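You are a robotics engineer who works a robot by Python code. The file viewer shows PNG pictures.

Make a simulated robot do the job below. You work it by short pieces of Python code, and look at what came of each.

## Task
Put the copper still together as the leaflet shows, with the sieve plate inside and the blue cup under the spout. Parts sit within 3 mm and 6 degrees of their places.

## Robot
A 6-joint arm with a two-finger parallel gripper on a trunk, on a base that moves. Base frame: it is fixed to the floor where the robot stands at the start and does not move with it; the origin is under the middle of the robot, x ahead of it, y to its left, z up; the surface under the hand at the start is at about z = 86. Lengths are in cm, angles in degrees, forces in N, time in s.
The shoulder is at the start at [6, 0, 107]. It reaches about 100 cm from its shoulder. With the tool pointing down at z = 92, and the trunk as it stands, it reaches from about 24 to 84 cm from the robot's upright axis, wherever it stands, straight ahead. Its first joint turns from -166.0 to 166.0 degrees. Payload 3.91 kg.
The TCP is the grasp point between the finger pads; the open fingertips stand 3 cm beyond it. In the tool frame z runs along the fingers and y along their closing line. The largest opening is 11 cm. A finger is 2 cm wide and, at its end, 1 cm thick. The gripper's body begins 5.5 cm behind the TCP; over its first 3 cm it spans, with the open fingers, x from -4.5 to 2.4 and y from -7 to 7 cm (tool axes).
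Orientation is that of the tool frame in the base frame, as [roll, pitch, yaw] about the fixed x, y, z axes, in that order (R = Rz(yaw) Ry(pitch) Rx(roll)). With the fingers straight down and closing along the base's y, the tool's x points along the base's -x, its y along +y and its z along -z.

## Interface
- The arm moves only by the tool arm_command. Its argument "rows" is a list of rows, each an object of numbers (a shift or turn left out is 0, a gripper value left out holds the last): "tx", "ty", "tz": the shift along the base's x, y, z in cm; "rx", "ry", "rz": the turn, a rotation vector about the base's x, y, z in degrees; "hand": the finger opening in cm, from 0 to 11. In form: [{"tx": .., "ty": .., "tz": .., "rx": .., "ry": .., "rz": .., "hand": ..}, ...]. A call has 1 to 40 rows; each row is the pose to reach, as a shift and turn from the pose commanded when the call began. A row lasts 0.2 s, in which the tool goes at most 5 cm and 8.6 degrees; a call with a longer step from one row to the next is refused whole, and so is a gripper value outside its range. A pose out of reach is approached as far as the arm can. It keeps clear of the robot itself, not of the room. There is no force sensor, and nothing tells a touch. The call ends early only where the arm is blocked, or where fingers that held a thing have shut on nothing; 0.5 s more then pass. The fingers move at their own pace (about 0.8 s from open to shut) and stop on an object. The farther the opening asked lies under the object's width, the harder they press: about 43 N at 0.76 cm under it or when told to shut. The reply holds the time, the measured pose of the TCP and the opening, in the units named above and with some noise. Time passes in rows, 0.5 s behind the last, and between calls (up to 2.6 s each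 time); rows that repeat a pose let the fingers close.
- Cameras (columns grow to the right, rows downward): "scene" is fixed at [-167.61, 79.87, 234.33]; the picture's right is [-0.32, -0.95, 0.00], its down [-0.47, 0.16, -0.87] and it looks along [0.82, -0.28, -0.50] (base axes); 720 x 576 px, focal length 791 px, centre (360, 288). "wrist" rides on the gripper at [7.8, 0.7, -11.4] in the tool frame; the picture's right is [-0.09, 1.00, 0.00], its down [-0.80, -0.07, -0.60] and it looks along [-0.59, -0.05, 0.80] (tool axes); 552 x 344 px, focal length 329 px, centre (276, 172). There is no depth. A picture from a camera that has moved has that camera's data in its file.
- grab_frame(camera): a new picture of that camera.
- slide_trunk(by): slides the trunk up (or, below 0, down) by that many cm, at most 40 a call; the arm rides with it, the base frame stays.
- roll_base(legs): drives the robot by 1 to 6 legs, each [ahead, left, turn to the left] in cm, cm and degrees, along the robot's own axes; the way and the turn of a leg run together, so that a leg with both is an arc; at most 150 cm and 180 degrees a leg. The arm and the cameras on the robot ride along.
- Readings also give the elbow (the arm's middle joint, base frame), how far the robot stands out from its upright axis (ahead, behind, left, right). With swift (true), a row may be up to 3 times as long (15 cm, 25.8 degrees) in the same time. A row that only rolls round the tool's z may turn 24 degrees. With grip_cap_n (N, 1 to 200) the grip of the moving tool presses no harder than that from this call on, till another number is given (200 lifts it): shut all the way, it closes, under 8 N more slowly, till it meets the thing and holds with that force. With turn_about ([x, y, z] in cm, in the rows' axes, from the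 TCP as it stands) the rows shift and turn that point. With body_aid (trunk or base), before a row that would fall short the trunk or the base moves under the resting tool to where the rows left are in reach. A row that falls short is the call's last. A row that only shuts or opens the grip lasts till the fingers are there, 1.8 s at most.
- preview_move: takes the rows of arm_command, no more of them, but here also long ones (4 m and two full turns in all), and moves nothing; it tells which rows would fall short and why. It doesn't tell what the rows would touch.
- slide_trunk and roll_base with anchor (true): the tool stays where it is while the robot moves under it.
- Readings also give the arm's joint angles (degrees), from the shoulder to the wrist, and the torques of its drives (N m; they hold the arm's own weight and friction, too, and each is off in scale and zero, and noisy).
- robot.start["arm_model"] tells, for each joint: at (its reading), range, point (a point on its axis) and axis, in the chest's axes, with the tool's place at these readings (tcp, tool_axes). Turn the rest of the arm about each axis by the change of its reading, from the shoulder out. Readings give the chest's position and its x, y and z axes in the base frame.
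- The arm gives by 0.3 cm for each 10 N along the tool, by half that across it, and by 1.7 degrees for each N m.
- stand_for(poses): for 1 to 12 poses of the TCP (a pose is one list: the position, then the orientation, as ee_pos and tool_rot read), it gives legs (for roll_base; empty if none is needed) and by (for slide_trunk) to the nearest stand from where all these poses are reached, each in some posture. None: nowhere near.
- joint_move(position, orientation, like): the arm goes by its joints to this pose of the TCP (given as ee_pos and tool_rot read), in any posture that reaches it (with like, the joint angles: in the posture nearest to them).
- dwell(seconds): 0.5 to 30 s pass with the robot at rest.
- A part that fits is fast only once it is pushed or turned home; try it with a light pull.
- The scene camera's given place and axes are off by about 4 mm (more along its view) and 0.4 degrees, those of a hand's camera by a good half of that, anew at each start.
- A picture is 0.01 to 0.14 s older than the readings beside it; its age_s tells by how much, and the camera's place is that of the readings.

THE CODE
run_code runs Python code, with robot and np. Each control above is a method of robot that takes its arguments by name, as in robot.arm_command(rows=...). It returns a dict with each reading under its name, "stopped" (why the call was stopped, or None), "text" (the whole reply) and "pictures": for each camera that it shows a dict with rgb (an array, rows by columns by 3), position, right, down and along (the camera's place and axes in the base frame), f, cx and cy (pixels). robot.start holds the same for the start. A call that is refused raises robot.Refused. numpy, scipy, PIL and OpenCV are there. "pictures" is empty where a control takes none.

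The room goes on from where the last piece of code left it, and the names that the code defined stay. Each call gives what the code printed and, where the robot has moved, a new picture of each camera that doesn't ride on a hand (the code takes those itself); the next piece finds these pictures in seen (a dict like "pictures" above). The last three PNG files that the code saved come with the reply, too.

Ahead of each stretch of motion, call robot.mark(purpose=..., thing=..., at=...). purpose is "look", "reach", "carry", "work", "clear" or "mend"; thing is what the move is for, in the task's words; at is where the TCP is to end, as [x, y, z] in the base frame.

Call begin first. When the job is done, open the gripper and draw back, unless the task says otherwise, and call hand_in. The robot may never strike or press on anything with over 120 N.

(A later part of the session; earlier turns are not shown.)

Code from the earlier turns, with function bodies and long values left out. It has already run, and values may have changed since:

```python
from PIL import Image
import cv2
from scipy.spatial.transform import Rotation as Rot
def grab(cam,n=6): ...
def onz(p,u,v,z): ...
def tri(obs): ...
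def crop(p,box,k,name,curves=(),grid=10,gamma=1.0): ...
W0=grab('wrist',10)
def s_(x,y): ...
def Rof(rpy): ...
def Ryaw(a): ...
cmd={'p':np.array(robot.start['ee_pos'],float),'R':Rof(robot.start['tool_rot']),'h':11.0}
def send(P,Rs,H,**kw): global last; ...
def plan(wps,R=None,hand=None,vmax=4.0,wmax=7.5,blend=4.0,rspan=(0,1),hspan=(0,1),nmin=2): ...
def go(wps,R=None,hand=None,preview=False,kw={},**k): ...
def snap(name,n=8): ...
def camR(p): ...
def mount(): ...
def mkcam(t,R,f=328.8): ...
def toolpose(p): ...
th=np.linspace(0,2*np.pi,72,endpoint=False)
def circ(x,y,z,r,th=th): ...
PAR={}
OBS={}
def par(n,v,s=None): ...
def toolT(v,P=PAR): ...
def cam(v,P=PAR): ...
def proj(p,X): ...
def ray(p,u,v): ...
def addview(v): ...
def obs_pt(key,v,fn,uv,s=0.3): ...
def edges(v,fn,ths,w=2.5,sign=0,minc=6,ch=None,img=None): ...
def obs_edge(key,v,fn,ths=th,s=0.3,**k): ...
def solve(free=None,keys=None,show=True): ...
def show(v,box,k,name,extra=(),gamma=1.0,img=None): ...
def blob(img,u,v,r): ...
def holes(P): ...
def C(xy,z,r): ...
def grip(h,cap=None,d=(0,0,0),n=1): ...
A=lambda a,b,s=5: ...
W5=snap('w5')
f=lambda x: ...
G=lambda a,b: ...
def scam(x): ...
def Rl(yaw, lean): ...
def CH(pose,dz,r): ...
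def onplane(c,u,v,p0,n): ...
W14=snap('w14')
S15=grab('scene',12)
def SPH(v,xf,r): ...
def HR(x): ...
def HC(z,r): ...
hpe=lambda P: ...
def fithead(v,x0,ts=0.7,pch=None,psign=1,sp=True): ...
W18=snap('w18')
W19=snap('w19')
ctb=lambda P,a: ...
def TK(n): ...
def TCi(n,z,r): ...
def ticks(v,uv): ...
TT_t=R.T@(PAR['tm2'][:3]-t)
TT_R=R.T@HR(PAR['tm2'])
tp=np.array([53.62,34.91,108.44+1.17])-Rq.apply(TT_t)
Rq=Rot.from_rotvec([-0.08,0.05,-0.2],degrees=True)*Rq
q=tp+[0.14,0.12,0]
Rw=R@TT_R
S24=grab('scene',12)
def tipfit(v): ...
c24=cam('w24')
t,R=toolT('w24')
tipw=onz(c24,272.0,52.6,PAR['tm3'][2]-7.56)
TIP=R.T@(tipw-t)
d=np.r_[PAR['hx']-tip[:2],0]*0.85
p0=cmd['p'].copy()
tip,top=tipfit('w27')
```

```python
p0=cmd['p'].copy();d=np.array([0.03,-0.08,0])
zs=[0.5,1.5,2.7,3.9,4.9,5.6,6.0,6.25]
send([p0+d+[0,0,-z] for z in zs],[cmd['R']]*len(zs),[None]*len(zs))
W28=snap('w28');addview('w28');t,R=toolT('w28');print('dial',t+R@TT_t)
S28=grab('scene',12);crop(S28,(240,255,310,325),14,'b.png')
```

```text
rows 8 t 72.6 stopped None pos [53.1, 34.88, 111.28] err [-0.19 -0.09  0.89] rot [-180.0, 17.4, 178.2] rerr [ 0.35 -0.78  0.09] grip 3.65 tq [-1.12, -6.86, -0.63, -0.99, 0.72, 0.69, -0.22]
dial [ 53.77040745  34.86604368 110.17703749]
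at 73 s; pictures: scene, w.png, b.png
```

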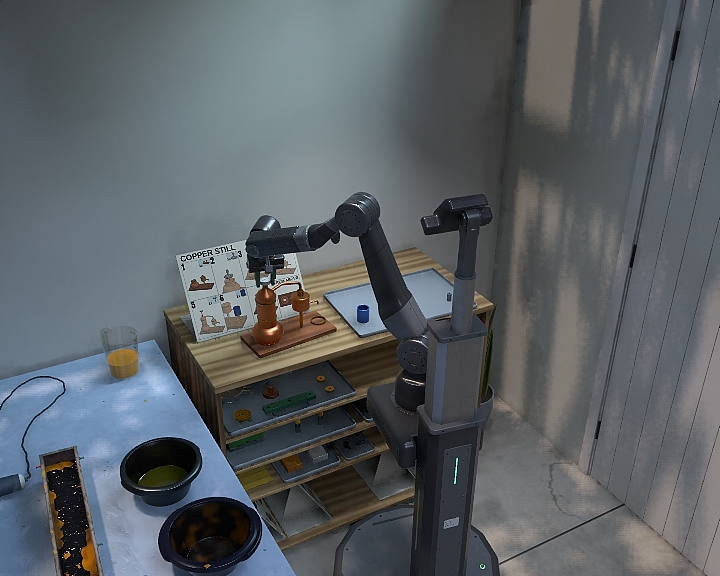

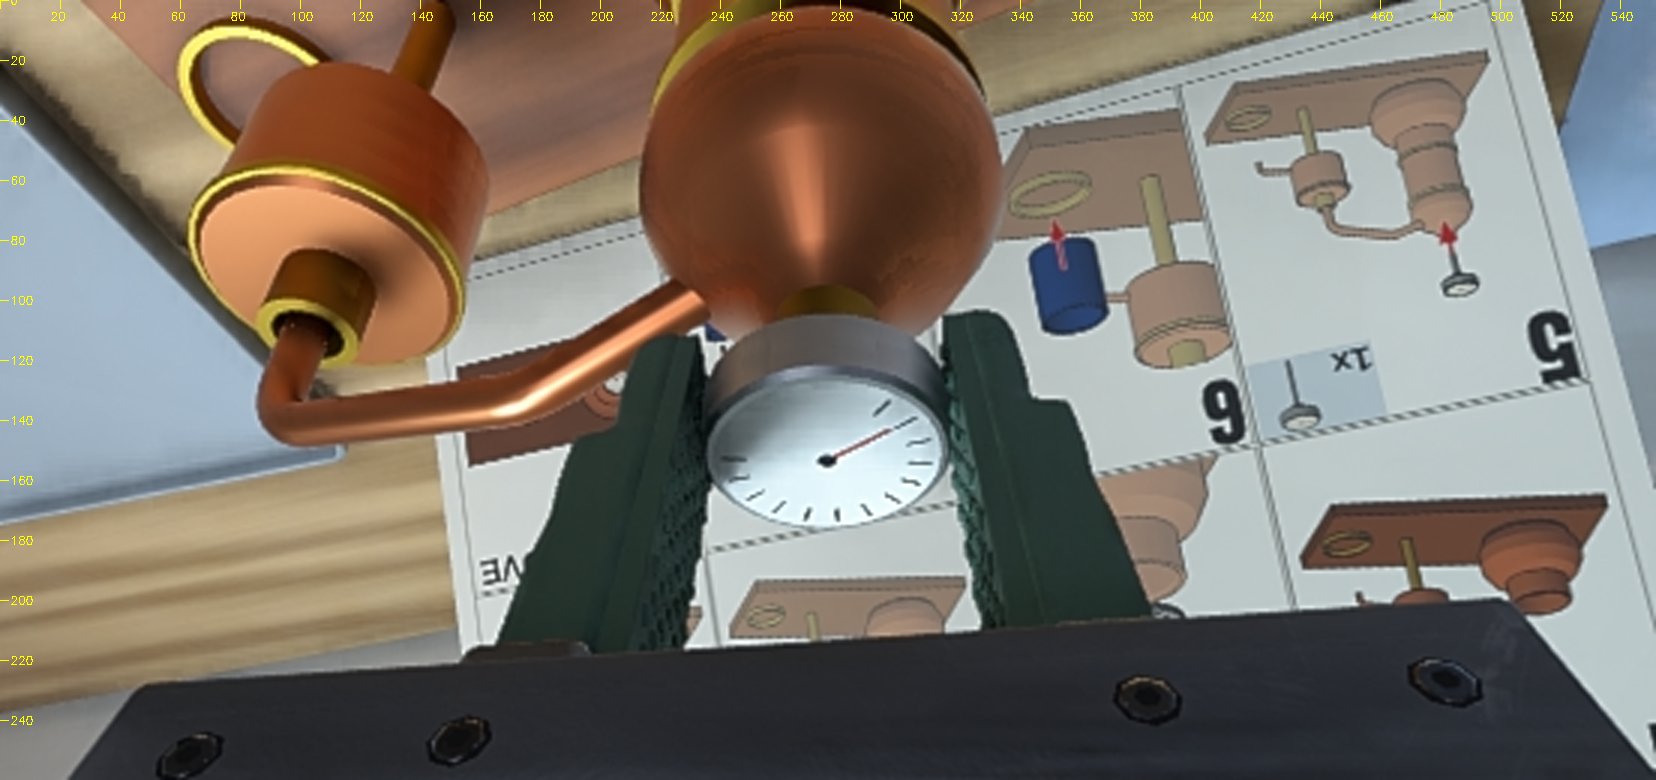

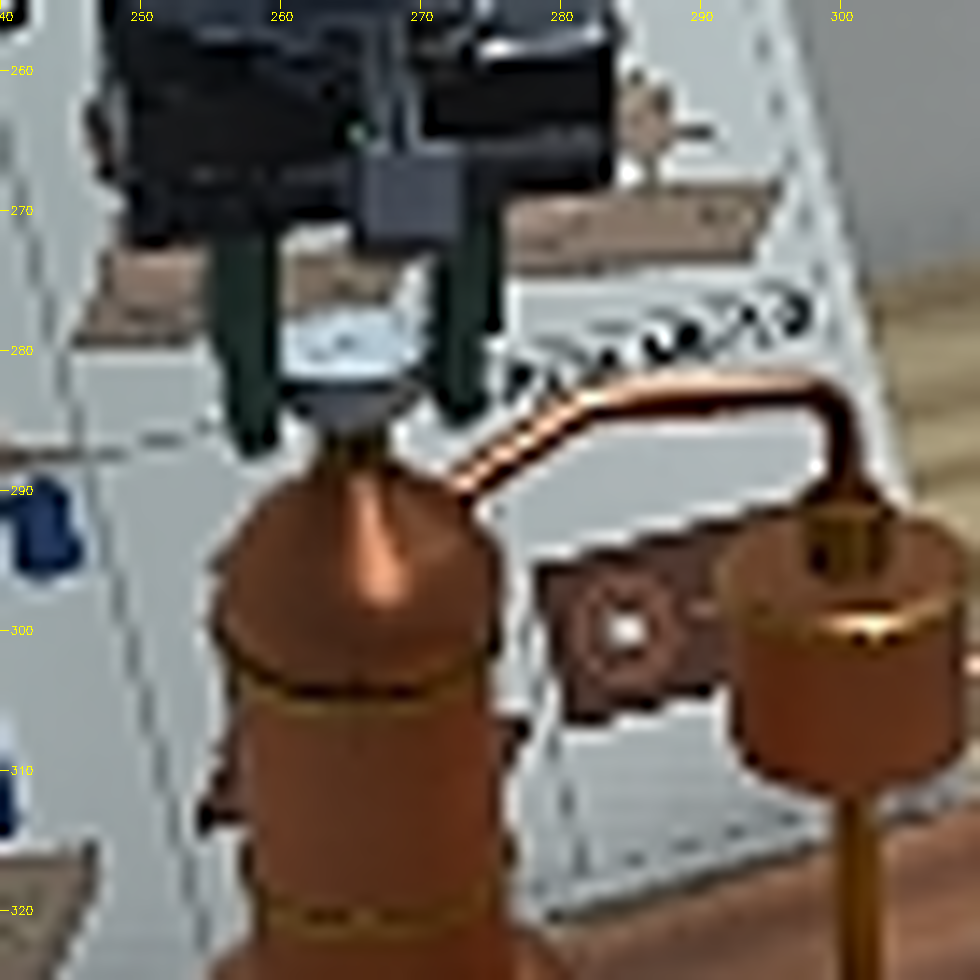

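```python
def z(p,cx,cy,w,h,k): return cv2.resize(p['rgb'][cy-h//2:cy+h//2,cx-w//2:cx+w//2][::-1,::-1],None,fx=k,fy=k,interpolation=cv2.INTER_CUBIC)
Image.fromarray(np.concatenate([z(W19,492,153,30,40,14),z(W18,483,121,30,40,14),z(W28,432,132,30,40,14),z(W5,524,204,30,40,14)],1)).save('a.png')
Image.fromarray(np.concatenate([z(W14,222,136,70,76,10),z(W0,312,160,76,76,10)],1)).save('b.png')
par('n_w28',np.zeros(6),np.array([0.12]*3+[0.15]*3))
t,R=toolT('w28');par('tm4',np.r_[t+R@TT_t+[0,0,0.2],0,0,20],[1,1,1,5,5,10])
for it in range(2):
    w=3.5 if it==0 else 1.5
    obs_edge('ringo','w28',C('ring','ringz','ringro'),sign=-1,w=w,ths=A(150,320))
    obs_edge('ringi','w28',C('ring','ringz','ringri'),sign=1,w=w,ths=A(150,320))
    obs_edge('socb','w28',C('soc','sbz','socro'),sign=1,w=w,ths=A(80,190,10),ch=[0.5,0,1])
    obs_edge('soci','w28',C('soc','socz','socri'),sign=1,w=w,ths=A(30,250,10))
    solve(free=['n_w28'],keys=lambda k:k[1]=='w28',show=it==1)
obs_pt('Vtk','w28',TK('tm4'),ticks('w28',proj(cam('w28'),TK('tm4')(PAR))),0.3);solve(free=['tm4'],keys=lambda k:k[0][0]=='V')
Image.fromarray(np.concatenate([cv2.resize(S24['rgb'][252:284,250:278],None,fx=20,fy=20,interpolation=cv2.INTER_NEAREST),cv2.resize(S15['rgb'][274:306,436:464],None,fx=20,fy=20,interpolation=cv2.INTER_NEAREST),cv2.resize(S28['rgb'][270:302,251:279],None,fx=20,fy=20,interpolation=cv2.INTER_NEAREST)],1)).save('c.png')
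```

```text
cost 4.5
n_w28 [ 0.035 -0.031  0.069 -0.029  0.064 -0.031] +- [0.06 0.04 0.05 0.03 0.09 0.13]
{'ringo@w28': 0.12, 'ringi@w28': 0.09, 'socb@w28': 0.15, 'soci@w28': 0.1}
cost 3.2
tm4 [ 53.823  34.832 110.469   0.404   0.384  20.229] +- [0.05 0.   0.04 0.36 0.4  0.29]
{'Vtk@w28': 0.15}
at 73 s; pictures: a.png, b.png, c.png
```

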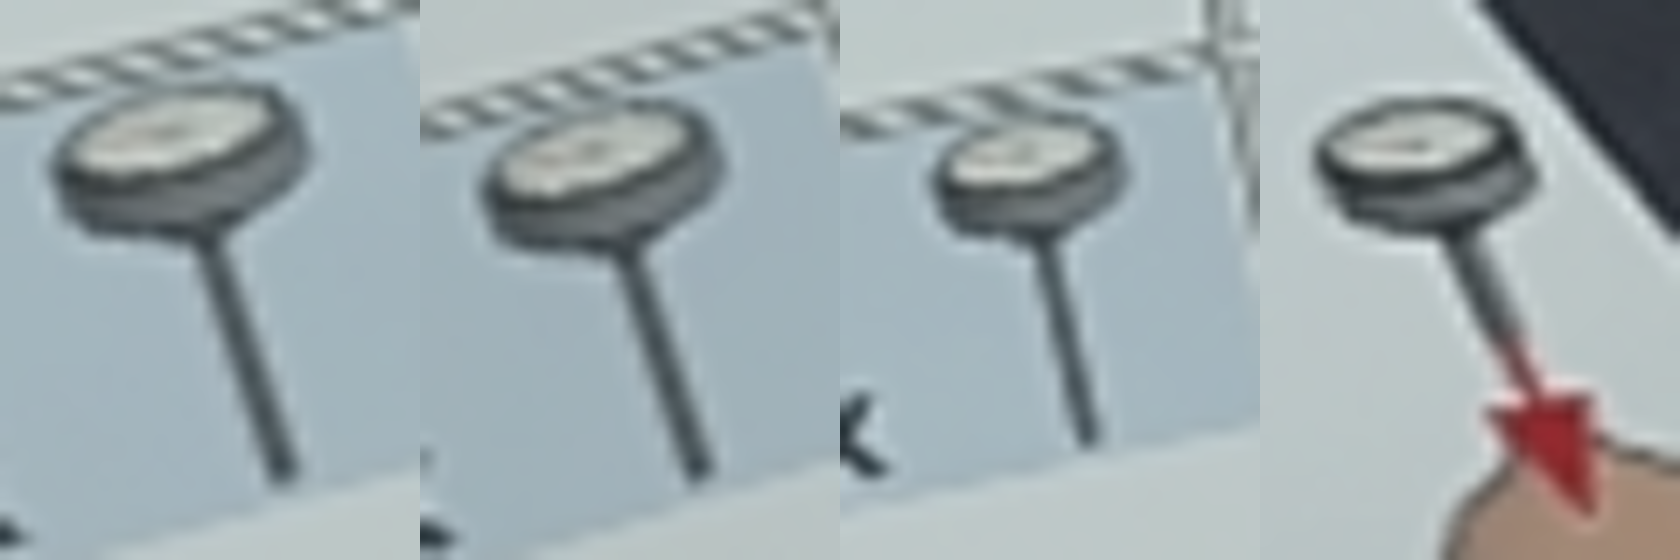

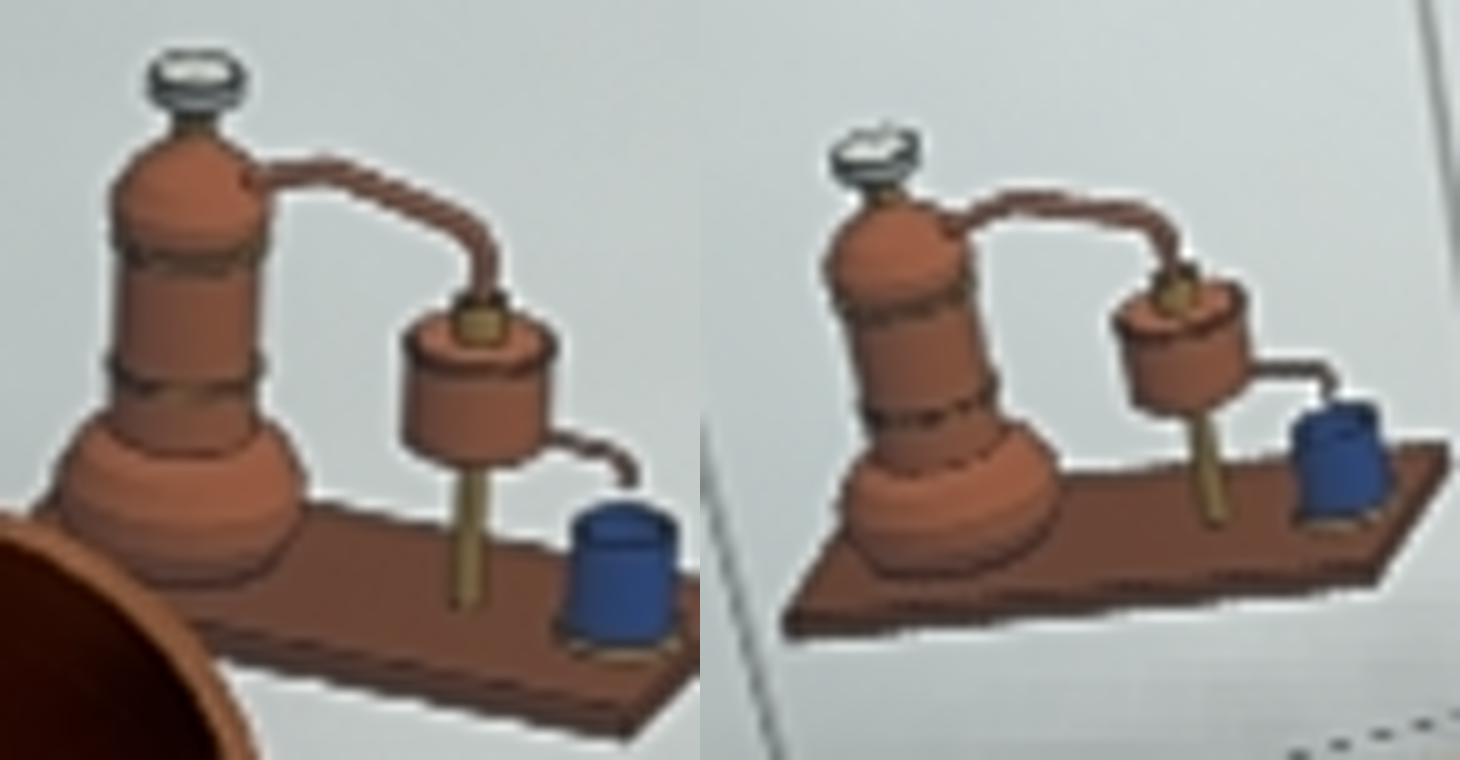

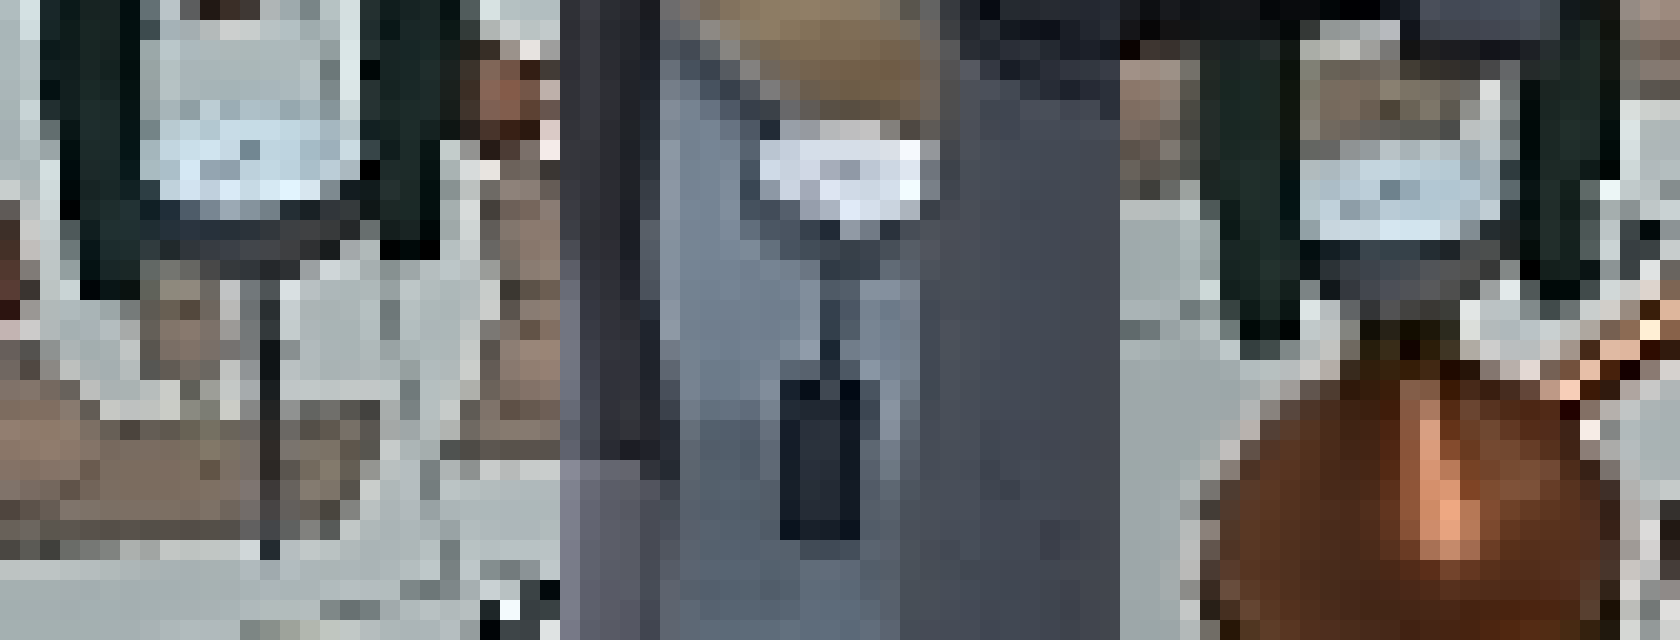

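```python
p0=cmd['p'].copy()
robot.mark(purpose='clear',thing='thermometer',at=list(p0+[0,0,0.9]-8*Rq.apply([0,0,1])))
send([p0+[0,0.04,0.87]],[cmd['R']],[None])
W29=snap('w29');par('n_w29',np.zeros(6),np.array([0.12]*3+[0.15]*3))
par('bsz',-1.0)
boss=lambda xy,zz:(lambda P,a:circ(*P[xy],P[zz][0]+P['bsz'][0],P['hdro'][0],a))
for it in range(2):
    obs_edge('boss','w20',boss('ht','htz'),sign=-1,ch=[-0.5,1,-0.5],w=3,ths=A(100,240,10),minc=3)
    obs_edge('boss','w15',boss('hd','hdz'),sign=-1,ch=[-0.5,1,-0.5],w=3,ths=A(165,305,10),minc=3)
    solve(free=['bsz'],keys=lambda k:k[0]=='boss',show=it==1)
def check(v):
    for it in range(2):
        w=3.5 if it==0 else 1.5
        obs_edge('ringo',v,C('ring','ringz','ringro'),sign=-1,w=w,ths=A(150,320))
        obs_edge('ringi',v,C('ring','ringz','ringri'),sign=1,w=w,ths=A(150,320))
        obs_edge('socb',v,C('soc','sbz','socro'),sign=1,w=w,ths=A(80,190,10),ch=[0.5,0,1])
        obs_edge('soci',v,C('soc','socz','socri'),sign=1,w=w,ths=A(30,250,10))
        solve(free=['n_'+v],keys=lambda k:k[1]==v,show=it==1)
    par('hy',PAR['ht'])
    for it in range(2):
        w=3.5 if it==0 else 1.5
        obs_edge('Yb',v,boss('hy','htz'),sign=-1,ch=[-0.5,1,-0.5],w=w,ths=A(130,230,10),minc=3)
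        obs_edge('Yf',v,lambda P,a:circ(*P['hy'],P['htz'][0]+P['hfz'][0]-P['hdz'][0],P['hfr'][0],a),sign=1,w=w,ths=A(115,150))
        solve(free=['hy'],keys=lambda k:k[1]==v and k[0][0]=='Y',show=it==1)
    obs_pt('Vtk',v,TK('tm4'),ticks(v,proj(cam(v),TK('tm4')(PAR))),0.3);solve(free=['tm4'],keys=lambda k:k[0][0]=='V' and k[1]==v)
check('w29');show('w29',(40,0,380,200),4,'a.png')
```

```text
rows 1 t 73.2 stopped None pos [53.17, 35.0, 111.19] err [-0.12 -0.01 -0.07] rot [-179.6, 16.8, 178.2] rerr [-0.01 -0.17 -0.03] grip 3.64 tq [-1.75, -16.57, -0.82, -7.76, -1.28, -0.22, -0.15]
cost 3.4
bsz [-0.816] +- [0.01]
{'boss@w20': 0.19, 'boss@w15': 0.1}
cost 5.9
n_w29 [-0.057 -0.11   0.064  0.074 -0.017 -0.01 ] +- [0.06 0.04 0.05 0.03 0.09 0.13]
{'ringo@w29': 0.13, 'ringi@w29': 0.09, 'socb@w29': 0.17, 'soci@w29': 0.12}
cost 2.1
hy [53.723 34.884] +- [0.01 0.01]
{'Yb@w29': 0.18, 'Yf@w29': 0.09}
cost 5.9
tm4 [ 5.39140e+01  3.48740e+01  1.10398e+02 -5.80000e-02  9.74000e-01
  2.00950e+01] +- [0.05 0.01 0.04 0.37 0.41 0.29]
{'Vtk@w29': 0.21}
at 73 s; pictures: scene, w.png, a.png
```

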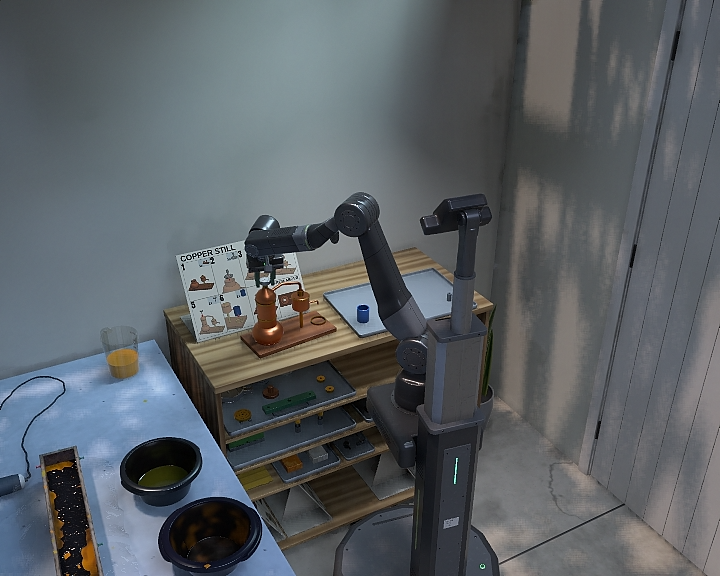

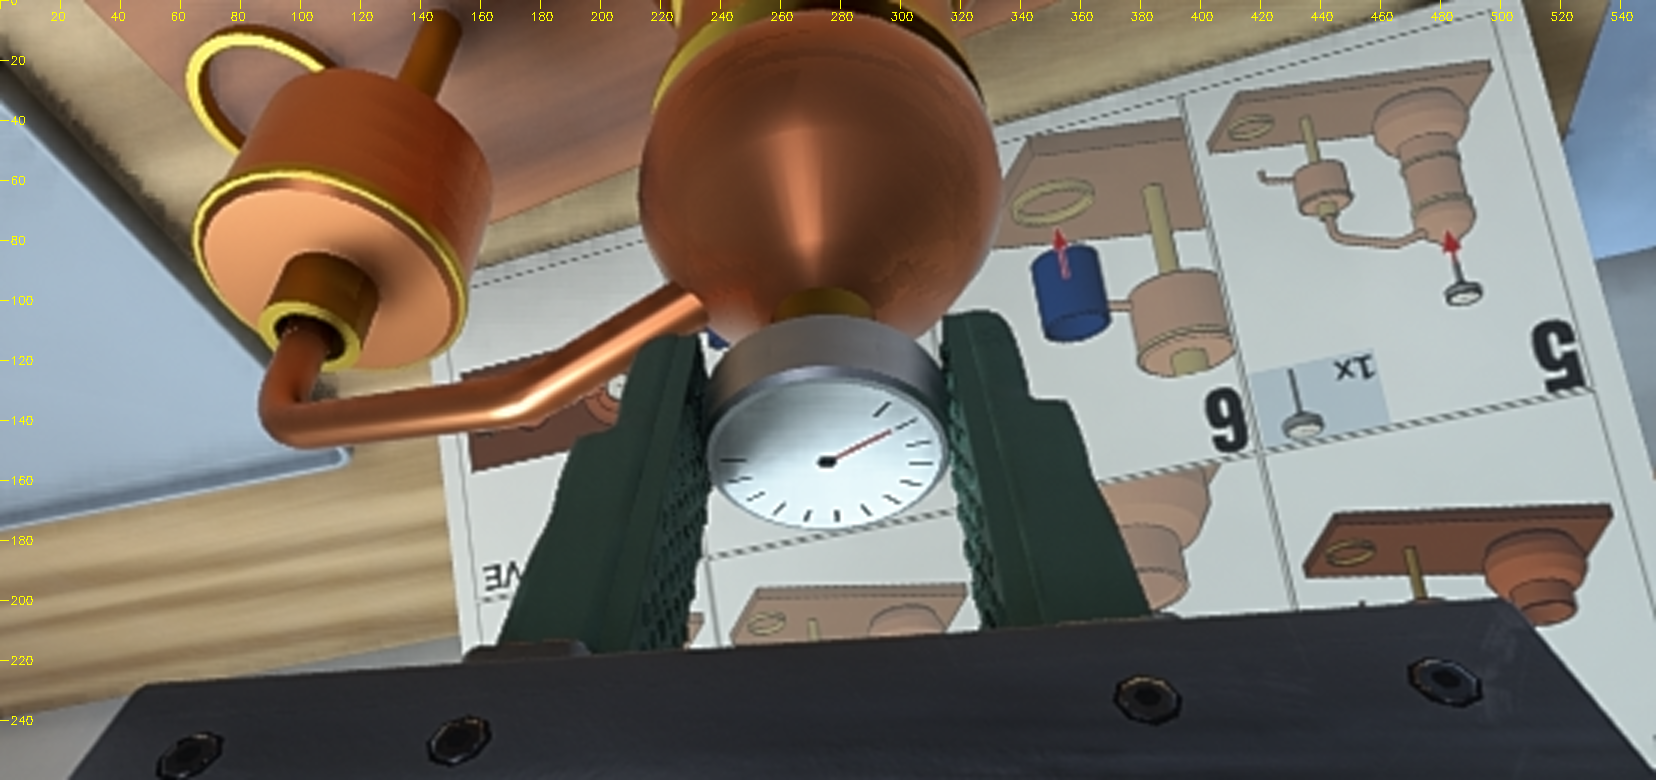

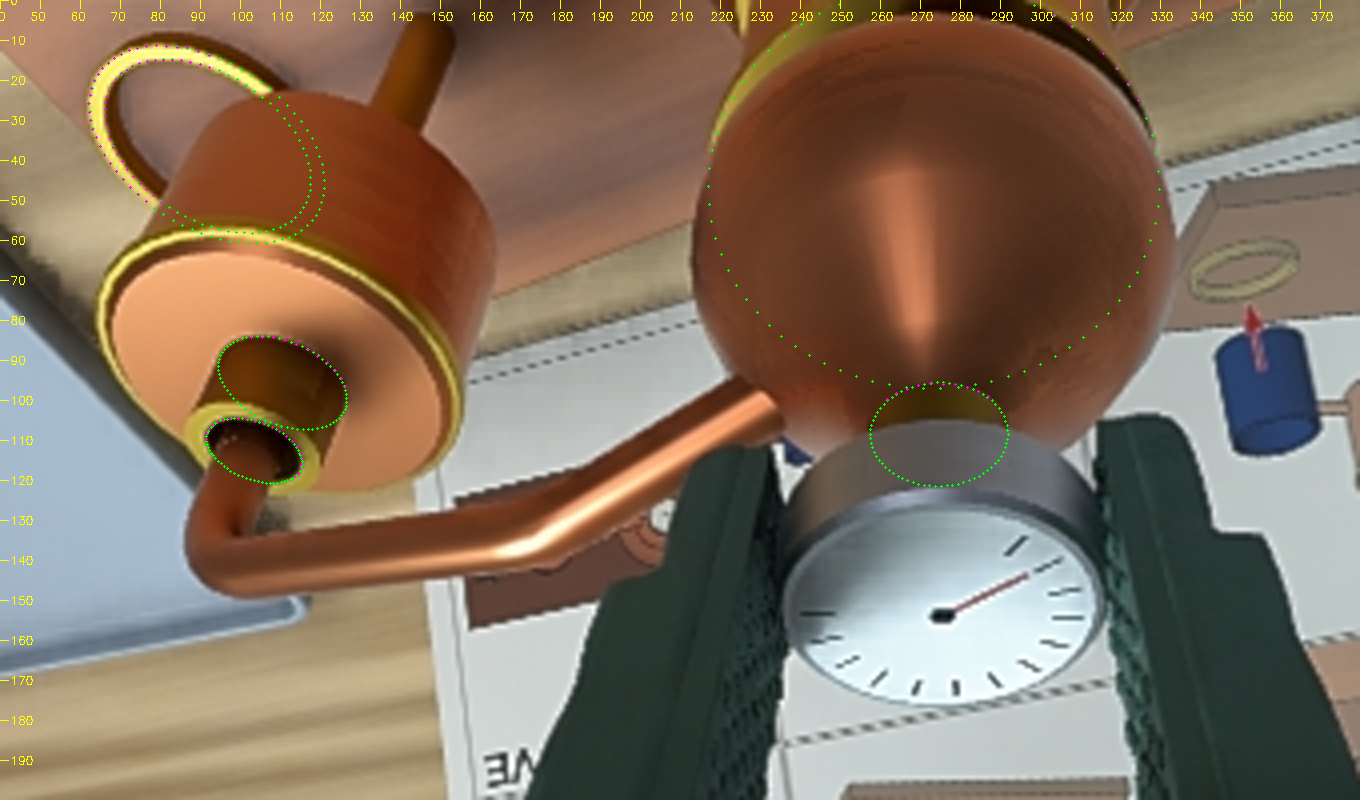

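```python
o=[(cam('w0'),156,109),(cam('w1'),479,31.5),(cam('w4'),130.7,123),(cam('w14'),18.3,33.5)]
Xsp,r=tri(o);print(Xsp,r)
par('sp',Xsp);par('spr',0.3)
for it in range(2):
    for v in('w0','w1','w4','w14'):
        obs_edge('Sp',v,SPH(v,lambda P:P['sp'],'spr'),sign=1,ch=[-0.3,0.5,1],w=2,ths=A(0,181,15),minc=4)
    solve(free=['sp','spr'],keys=lambda k:k[0]=='Sp',show=it==1)
par('cupro',2.17);par('cupb',86.48);par('rbz',87.95);par('cdr',3.0);par('cdb',95.2);par('cdtr',3.15);par('cdtz',100.3)
for it in range(2):
    w=2.5 if it==0 else 1.5
    obs_edge('Co','w2',C('cup','cupz','cupro'),sign=1,ch=[1,0,-1],w=w+1,ths=A(-45,50))
    obs_edge('Co','w1',C('cup','cupz','cupro'),sign=1,ch=[1,0,-1],w=w,ths=A(-90,50))
    obs_edge('Cb','w0',C('cup','cupb','cupro'),sign=1,w=w,ths=A(40,170))
    obs_edge('Cb','w20',C('cup','cupb','cupro'),sign=1,w=w,ths=A(40,170))
    for v in ('w5','w6','w18','w19'): obs_edge('Crb',v,C('ring','rbz','ringro'),sign=1,w=w,ths=A(110,190))
    for v in ('w5','w18','w19','w14'): obs_edge('Ccd',v,C('soc','cdb','cdr'),sign=1,ch=[-0.5,0.5,1],w=w+3,ths=A(60,110))
    solve(free=['cupro','cupb','rbz','cdr','cdb'],keys=lambda k:k[0][0]=='C',show=it==1)
print(PAR['ring'],PAR['ringz'],PAR['cup'],PAR['cupz'])
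show('w14',(0,0,160,120),8,'a.png');show('w0',(0,50,200,130),8,'b.png')
```

```text
[58.97880272 15.75593245 95.05427736] [array([ 0.06, -0.22]), array([0.12, 1.14]), array([-0.33, -0.37]), array([-0.03, -0.17])]
cost 22.1
sp [58.987 15.78  95.015] +- [0.01 0.   0.02]
spr [0.286] +- [0.01]
{'Sp@w0': 0.49, 'Sp@w1': 0.18, 'Sp@w4': 0.52, 'Sp@w14': 0.12}
cost 52.9
cupro [2.149] +- [0.]
cupb [86.754] +- [0.01]
rbz [87.943] +- [0.01]
cdr [2.98] +- [0.01]
cdb [95.877] +- [0.02]
{'Co@w2': 0.18, 'Co@w1': 0.2, 'Cb@w0': 0.23, 'Cb@w20': 0.16, 'Crb@w5': 0.27, 'Crb@w6': 0.13, 'Crb@w18': 0.16, 'Crb@w19': 0.11, 'Ccd@w5': 0.33, 'Ccd@w18': 0.52, 'Ccd@w19': 0.56, 'Ccd@w14': 0.41}
[58.99118112 15.8040457 ] [88.58752295] [5.67983901e+01 4.68233007e-02] [91.84948723]
at 73 s; pictures: a.png, b.png
```

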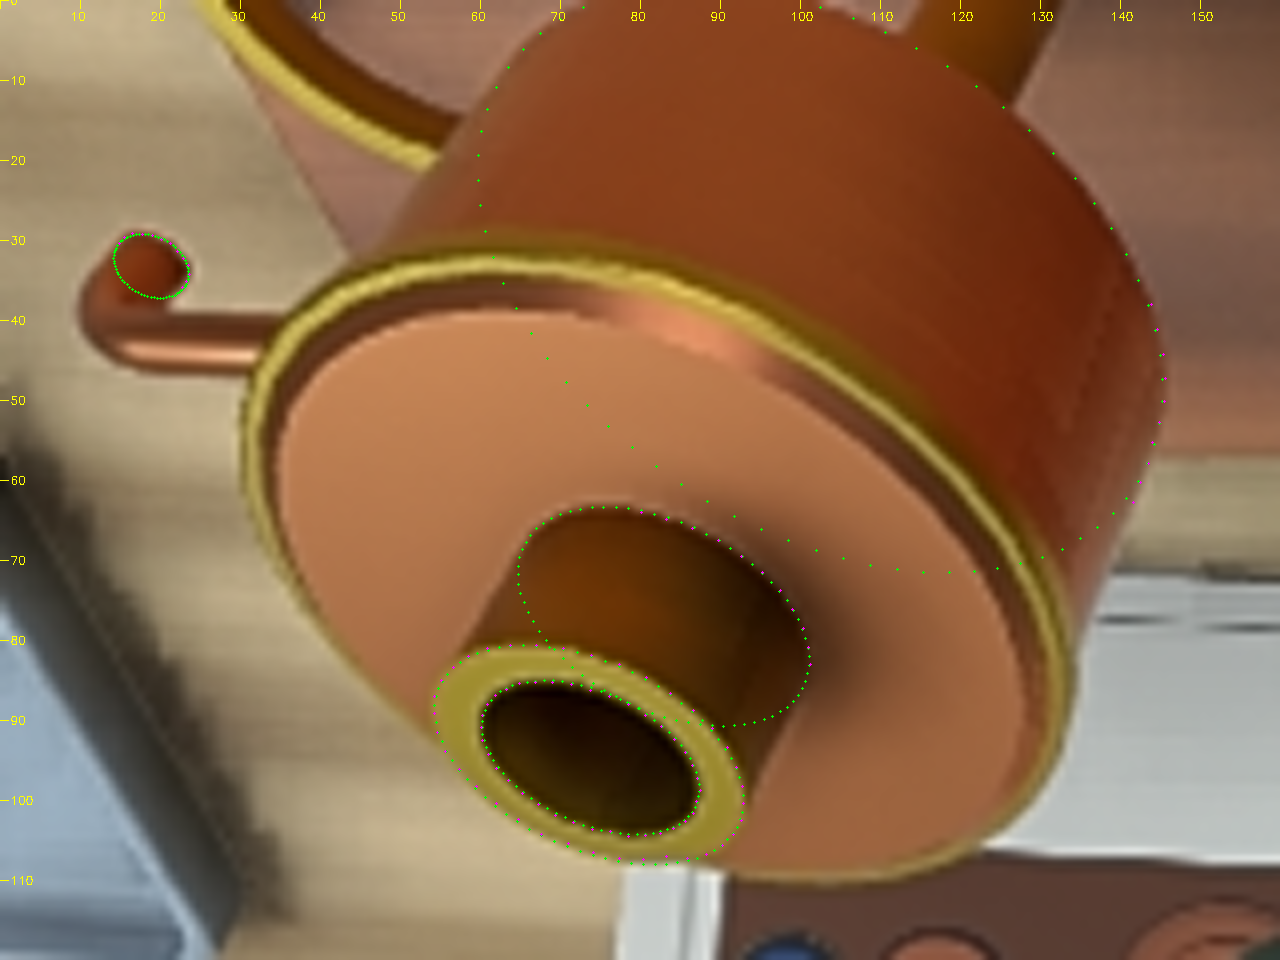

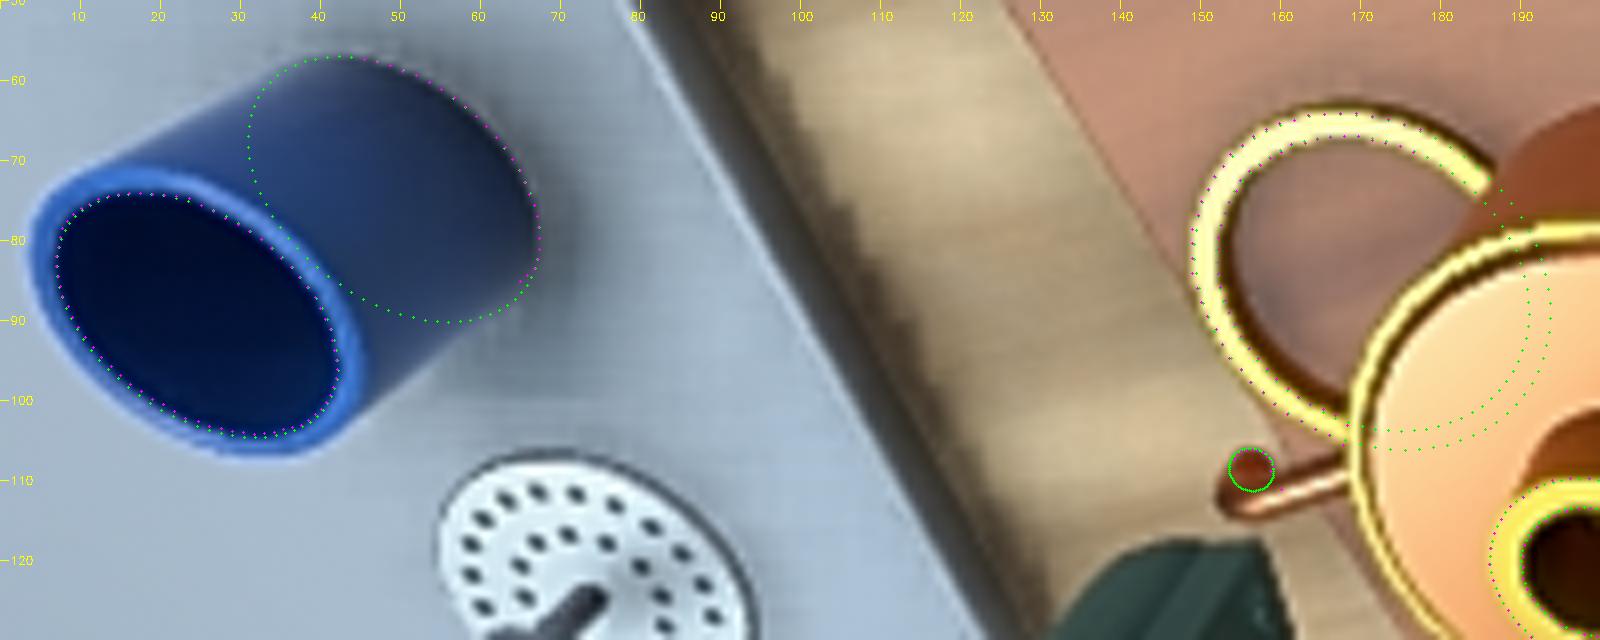

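```python
for k in [k for k in OBS if k[0][0] in 'XYVUTC' or k[0]=='Sp']: del OBS[k]
zq=Rq.apply([0,0,1]);p0=cmd['p']+[-0.15,0,0.03]
Rk=Rl(90,25);zk=Rk.apply([0,0,1])
kg=np.r_[PAR['cup'],89.7]-1.7*zk;kpre=kg-9*zk-[0,1,0];print(kg,kpre)
kp=np.r_[PAR['ring'],89.7+1.42]-1.7*zk
r=send([p0-8*zq,np.array([51.,8,117]),kpre,kg,kg+[0,0,2.5],kp+[0,0,1],kp,kp-9*zk],[cmd['R'],Rl(50,21)]+[Rk]*6,[None]*8,preview=True)
assert 'every row' in r['text']
ss=(0.8,2.8,5.2,7.1,8)
send([p0]*3+[p0-s*zq for s in ss],[cmd['R']]*8,[None]+[6.6]*7)
W30=snap('w30');addview('w30');crop(W30,(0,0,552,230),3,'a.png',grid=20)
robot.mark(purpose='reach',thing='blue cup',at=list(kg))
go([[52,6,117],kpre+[0.17,0,0]],R=Rk,blend=9)
W31=snap('w31');addview('w31')
show('w31',(200,0,360,160),6,'b.png',extra=[C('cup','cupz','cupri')(PAR,th)])
```

```text
[56.79839013 -0.67162774 91.24072324] [56.79839013 -5.4751921  99.39749332]
8 rows every row is in reach
rows 8 t 75.7 stopped None pos [50.77, 35.18, 119.03] err [-0.08  0.04  0.08] rot [-179.4, 16.7, 178.2] rerr [-0.2  -0.06 -0.08] grip 6.56 tq [-0.74, -15.48, -0.59, -8.39, -1.41, -0.3, -0.25]
rows 16 t 79.9 stopped None pos [56.93, -5.49, 99.55] err [-0.04 -0.01  0.15] rot [-179.9, 25.1, -90.2] rerr [ 0.1  -0.09 -0.24] grip 6.56 tq [-1.75, -18.49, -0.4, -6.96, -0.62, 0.03, -0.06]
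at 80 s; pictures: scene, a.png, w.png, b.png
```

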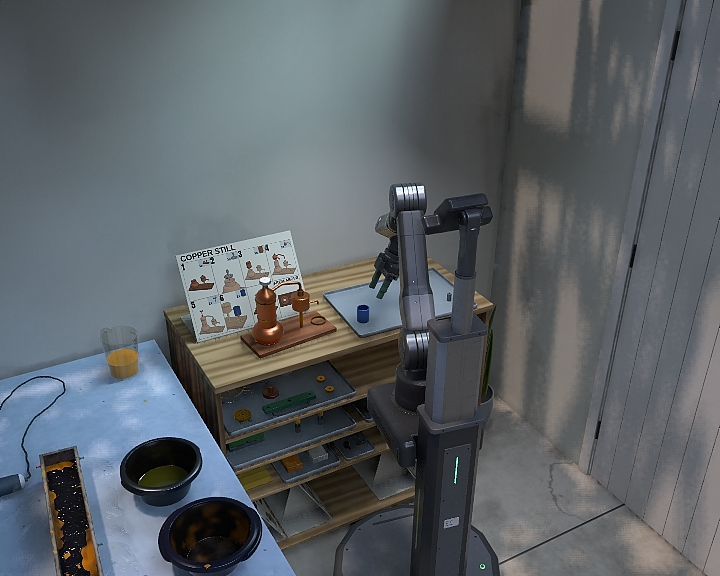

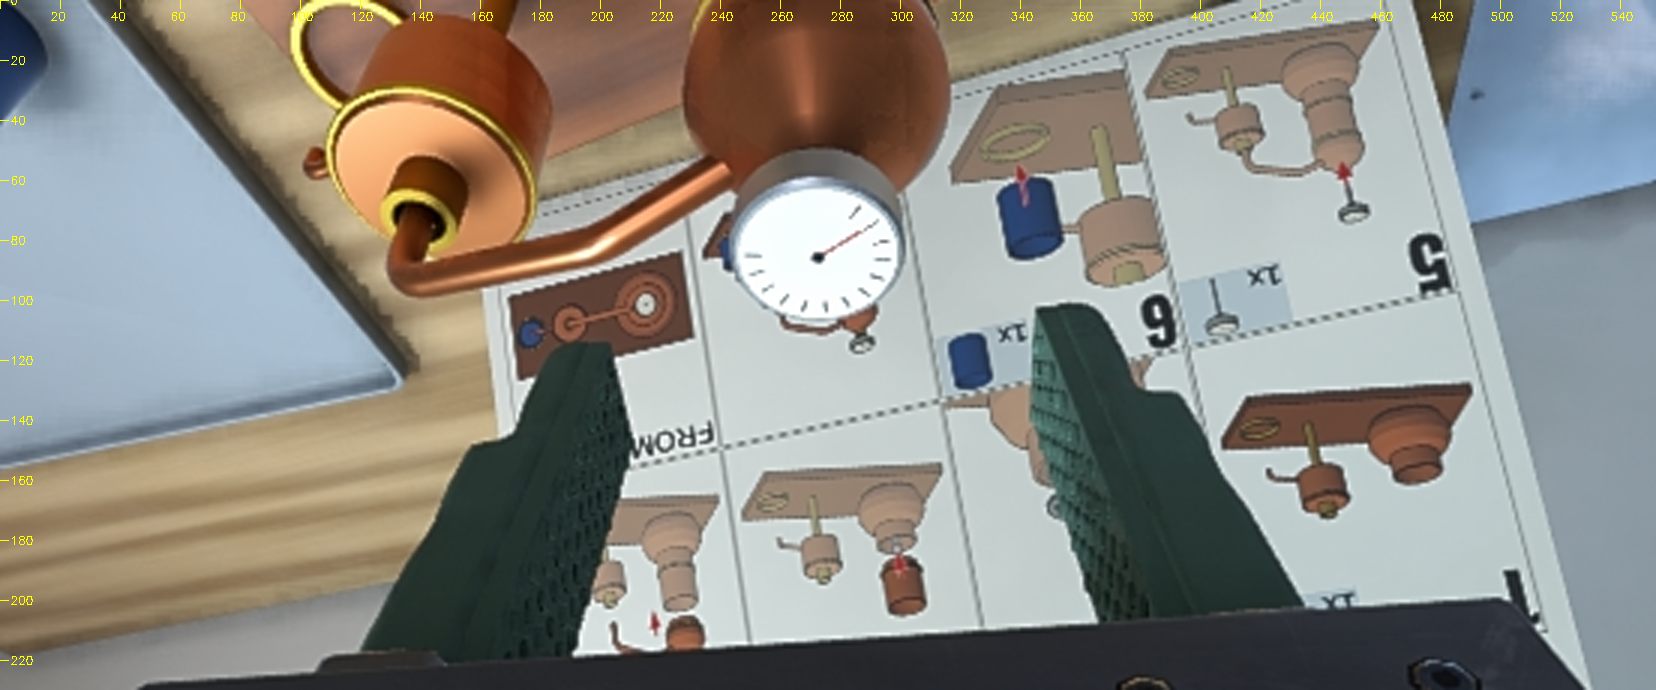

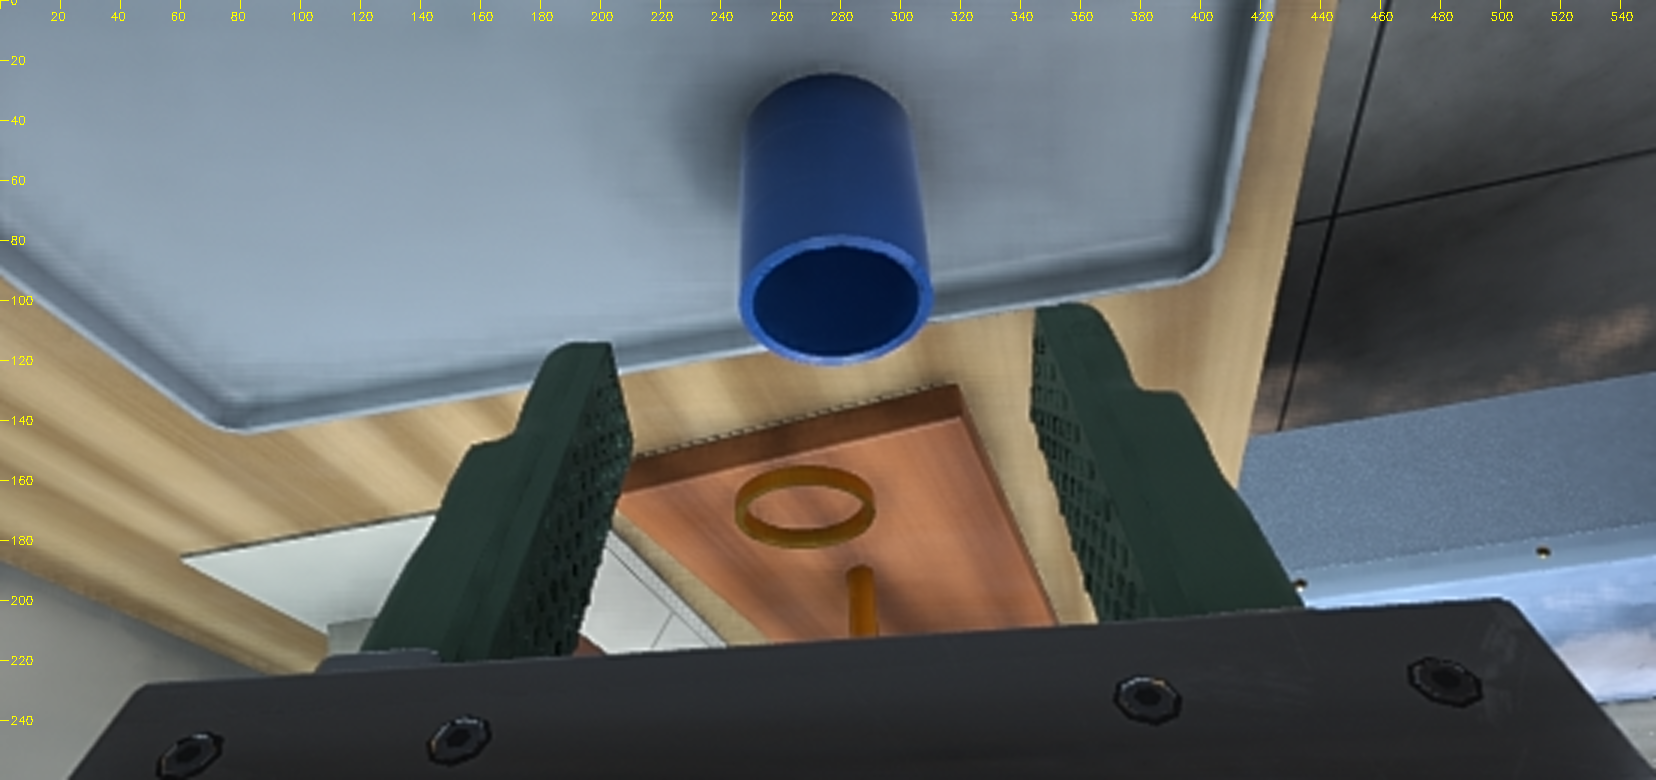

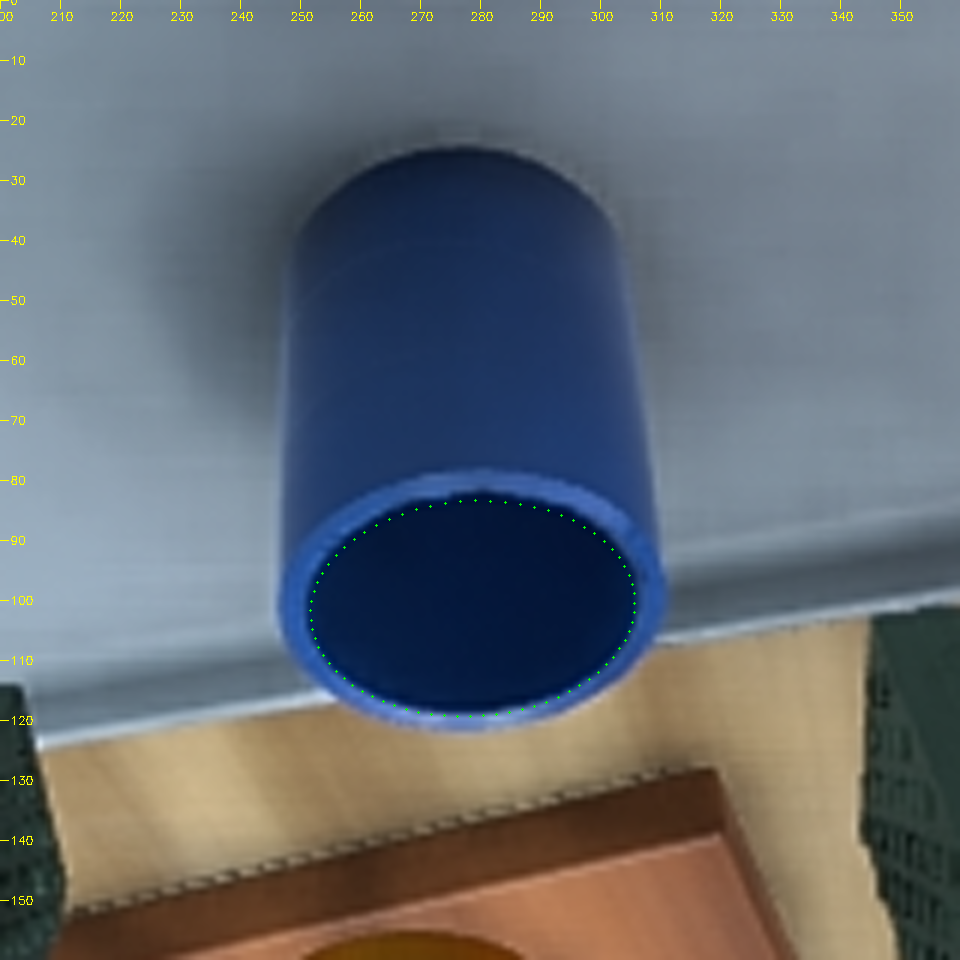

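```python
for it in range(2):
    w=3 if it==0 else 1.5
    obs_edge('cupi','w31',C('cup','cupz','cupri'),sign=1,w=w,minc=15)
    obs_edge('ringo','w31',C('ring','ringz','ringro'),sign=1,ch=[0,0,1],w=w,ths=A(20,150))
    obs_edge('ringb','w31',C('ring','rbz','ringro'),sign=1,ch=[0,0,1],w=w,ths=A(200,330))
    obs_edge('ringi','w31',C('ring','ringz','ringri'),sign=-1,ch=[0,0,1],w=w,ths=A(200,330))
    for v in ('w5','w6','w18','w19'): obs_edge('ringb',v,C('ring','rbz','ringro'),sign=1,w=1.5,ths=A(110,190))
    obs_edge('cupb','w31',C('cup','cupb','cupro'),sign=1,w=w,ths=A(210,330))
    v='w30'
    obs_edge('ringo',v,C('ring','ringz','ringro'),sign=-1,w=w,ths=A(150,320))
    obs_edge('ringi',v,C('ring','ringz','ringri'),sign=1,w=w,ths=A(150,320))
    obs_edge('socb',v,C('soc','sbz','socro'),sign=1,w=w,ths=A(80,190,10),ch=[0.5,0,1])
    obs_edge('soci',v,C('soc','socz','socri'),sign=1,w=w,ths=A(30,250,10))
    solve(free=['n_w30','n_w31','cupb'] if it==0 else None,show=False)
for n in ['n_w30','n_w31','cup','cupz','cupb','ring','ringz','rbz','pot','dr','dt']: print(n,PAR[n].round(3))
obs_pt('Vtk','w30',TK('tm4'),ticks('w30',proj(cam('w30'),TK('tm4')(PAR))),0.3);solve(free=['tm4'],keys=lambda k:k[0][0]=='V');del OBS['Vtk','w30']
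kg=np.r_[PAR['cup'],89.7]-1.7*zk
go([kg+[0.08,0,-0.05]],vmax=2.6)
W32=snap('w32');par('n_w32',np.zeros(6),np.array([0.12]*3+[0.1]*3))
for it in range(2):
    w=4 if it==0 else 1.5
    obs_edge('cupi','w32',C('cup','cupz','cupri'),sign=1,w=w,minc=15)
    obs_edge('cupb','w32',C('cup','cupb','cupro'),sign=1,w=w,ths=A(210,330))
    solve(free=['n_w32'],keys=lambda k:k[1]=='w32',show=it==1)
t,R=toolT('w32');ax=R.T@(np.r_[PAR['cup'],89.7]-t);print('axis in tool',ax)
if abs(ax[1])<0.3 and abs(ax[0])<0.4:
    r=grip(0,cap=25);W33=snap('w33');addview('w33')
```

```text
n_w30 [-0.051 -0.044 -0.008 -0.099 -0.051 -0.005]
n_w31 [ 0.005  0.046 -0.055 -0.003  0.014 -0.032]
cup [5.6803e+01 1.5000e-02]
cupz [91.795]
cupb [86.667]
ring [59.008 15.799]
ringz [88.548]
rbz [87.909]
pot [53.709 34.906]
dr [-0.06  -0.066 -0.141]
dt [ 0.007 -0.028  0.031]
cost 20.7
tm4 [5.22990e+01 3.50090e+01 1.12254e+02 2.70000e-02 6.97000e-01 1.99440e+01] +- [0.07 0.01 0.09 0.71 0.74 0.43]
{'Vtk@w30': 0.46}
rows 7 t 81.6 stopped None pos [56.44, -0.55, 91.32] err [-0.44  0.15  0.13] rot [179.8, 25.0, -90.3] rerr [ 0.    0.18 -0.22] grip 6.56 tq [-2.04, -18.46, -0.73, -5.09, -0.48, 0.05, -0.05]
cost 7.0
n_w32 [ 0.007  0.077  0.106 -0.052  0.073  0.   ] +- [0.01 0.01 0.01 0.08 0.08 0.1 ]
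{'cupi@w32': 0.23, 'cupb@w32': 0.14}
axis in tool [ 0.13782786 -0.30981327  1.76790419]
at 82 s; pictures: scene, w.png
```

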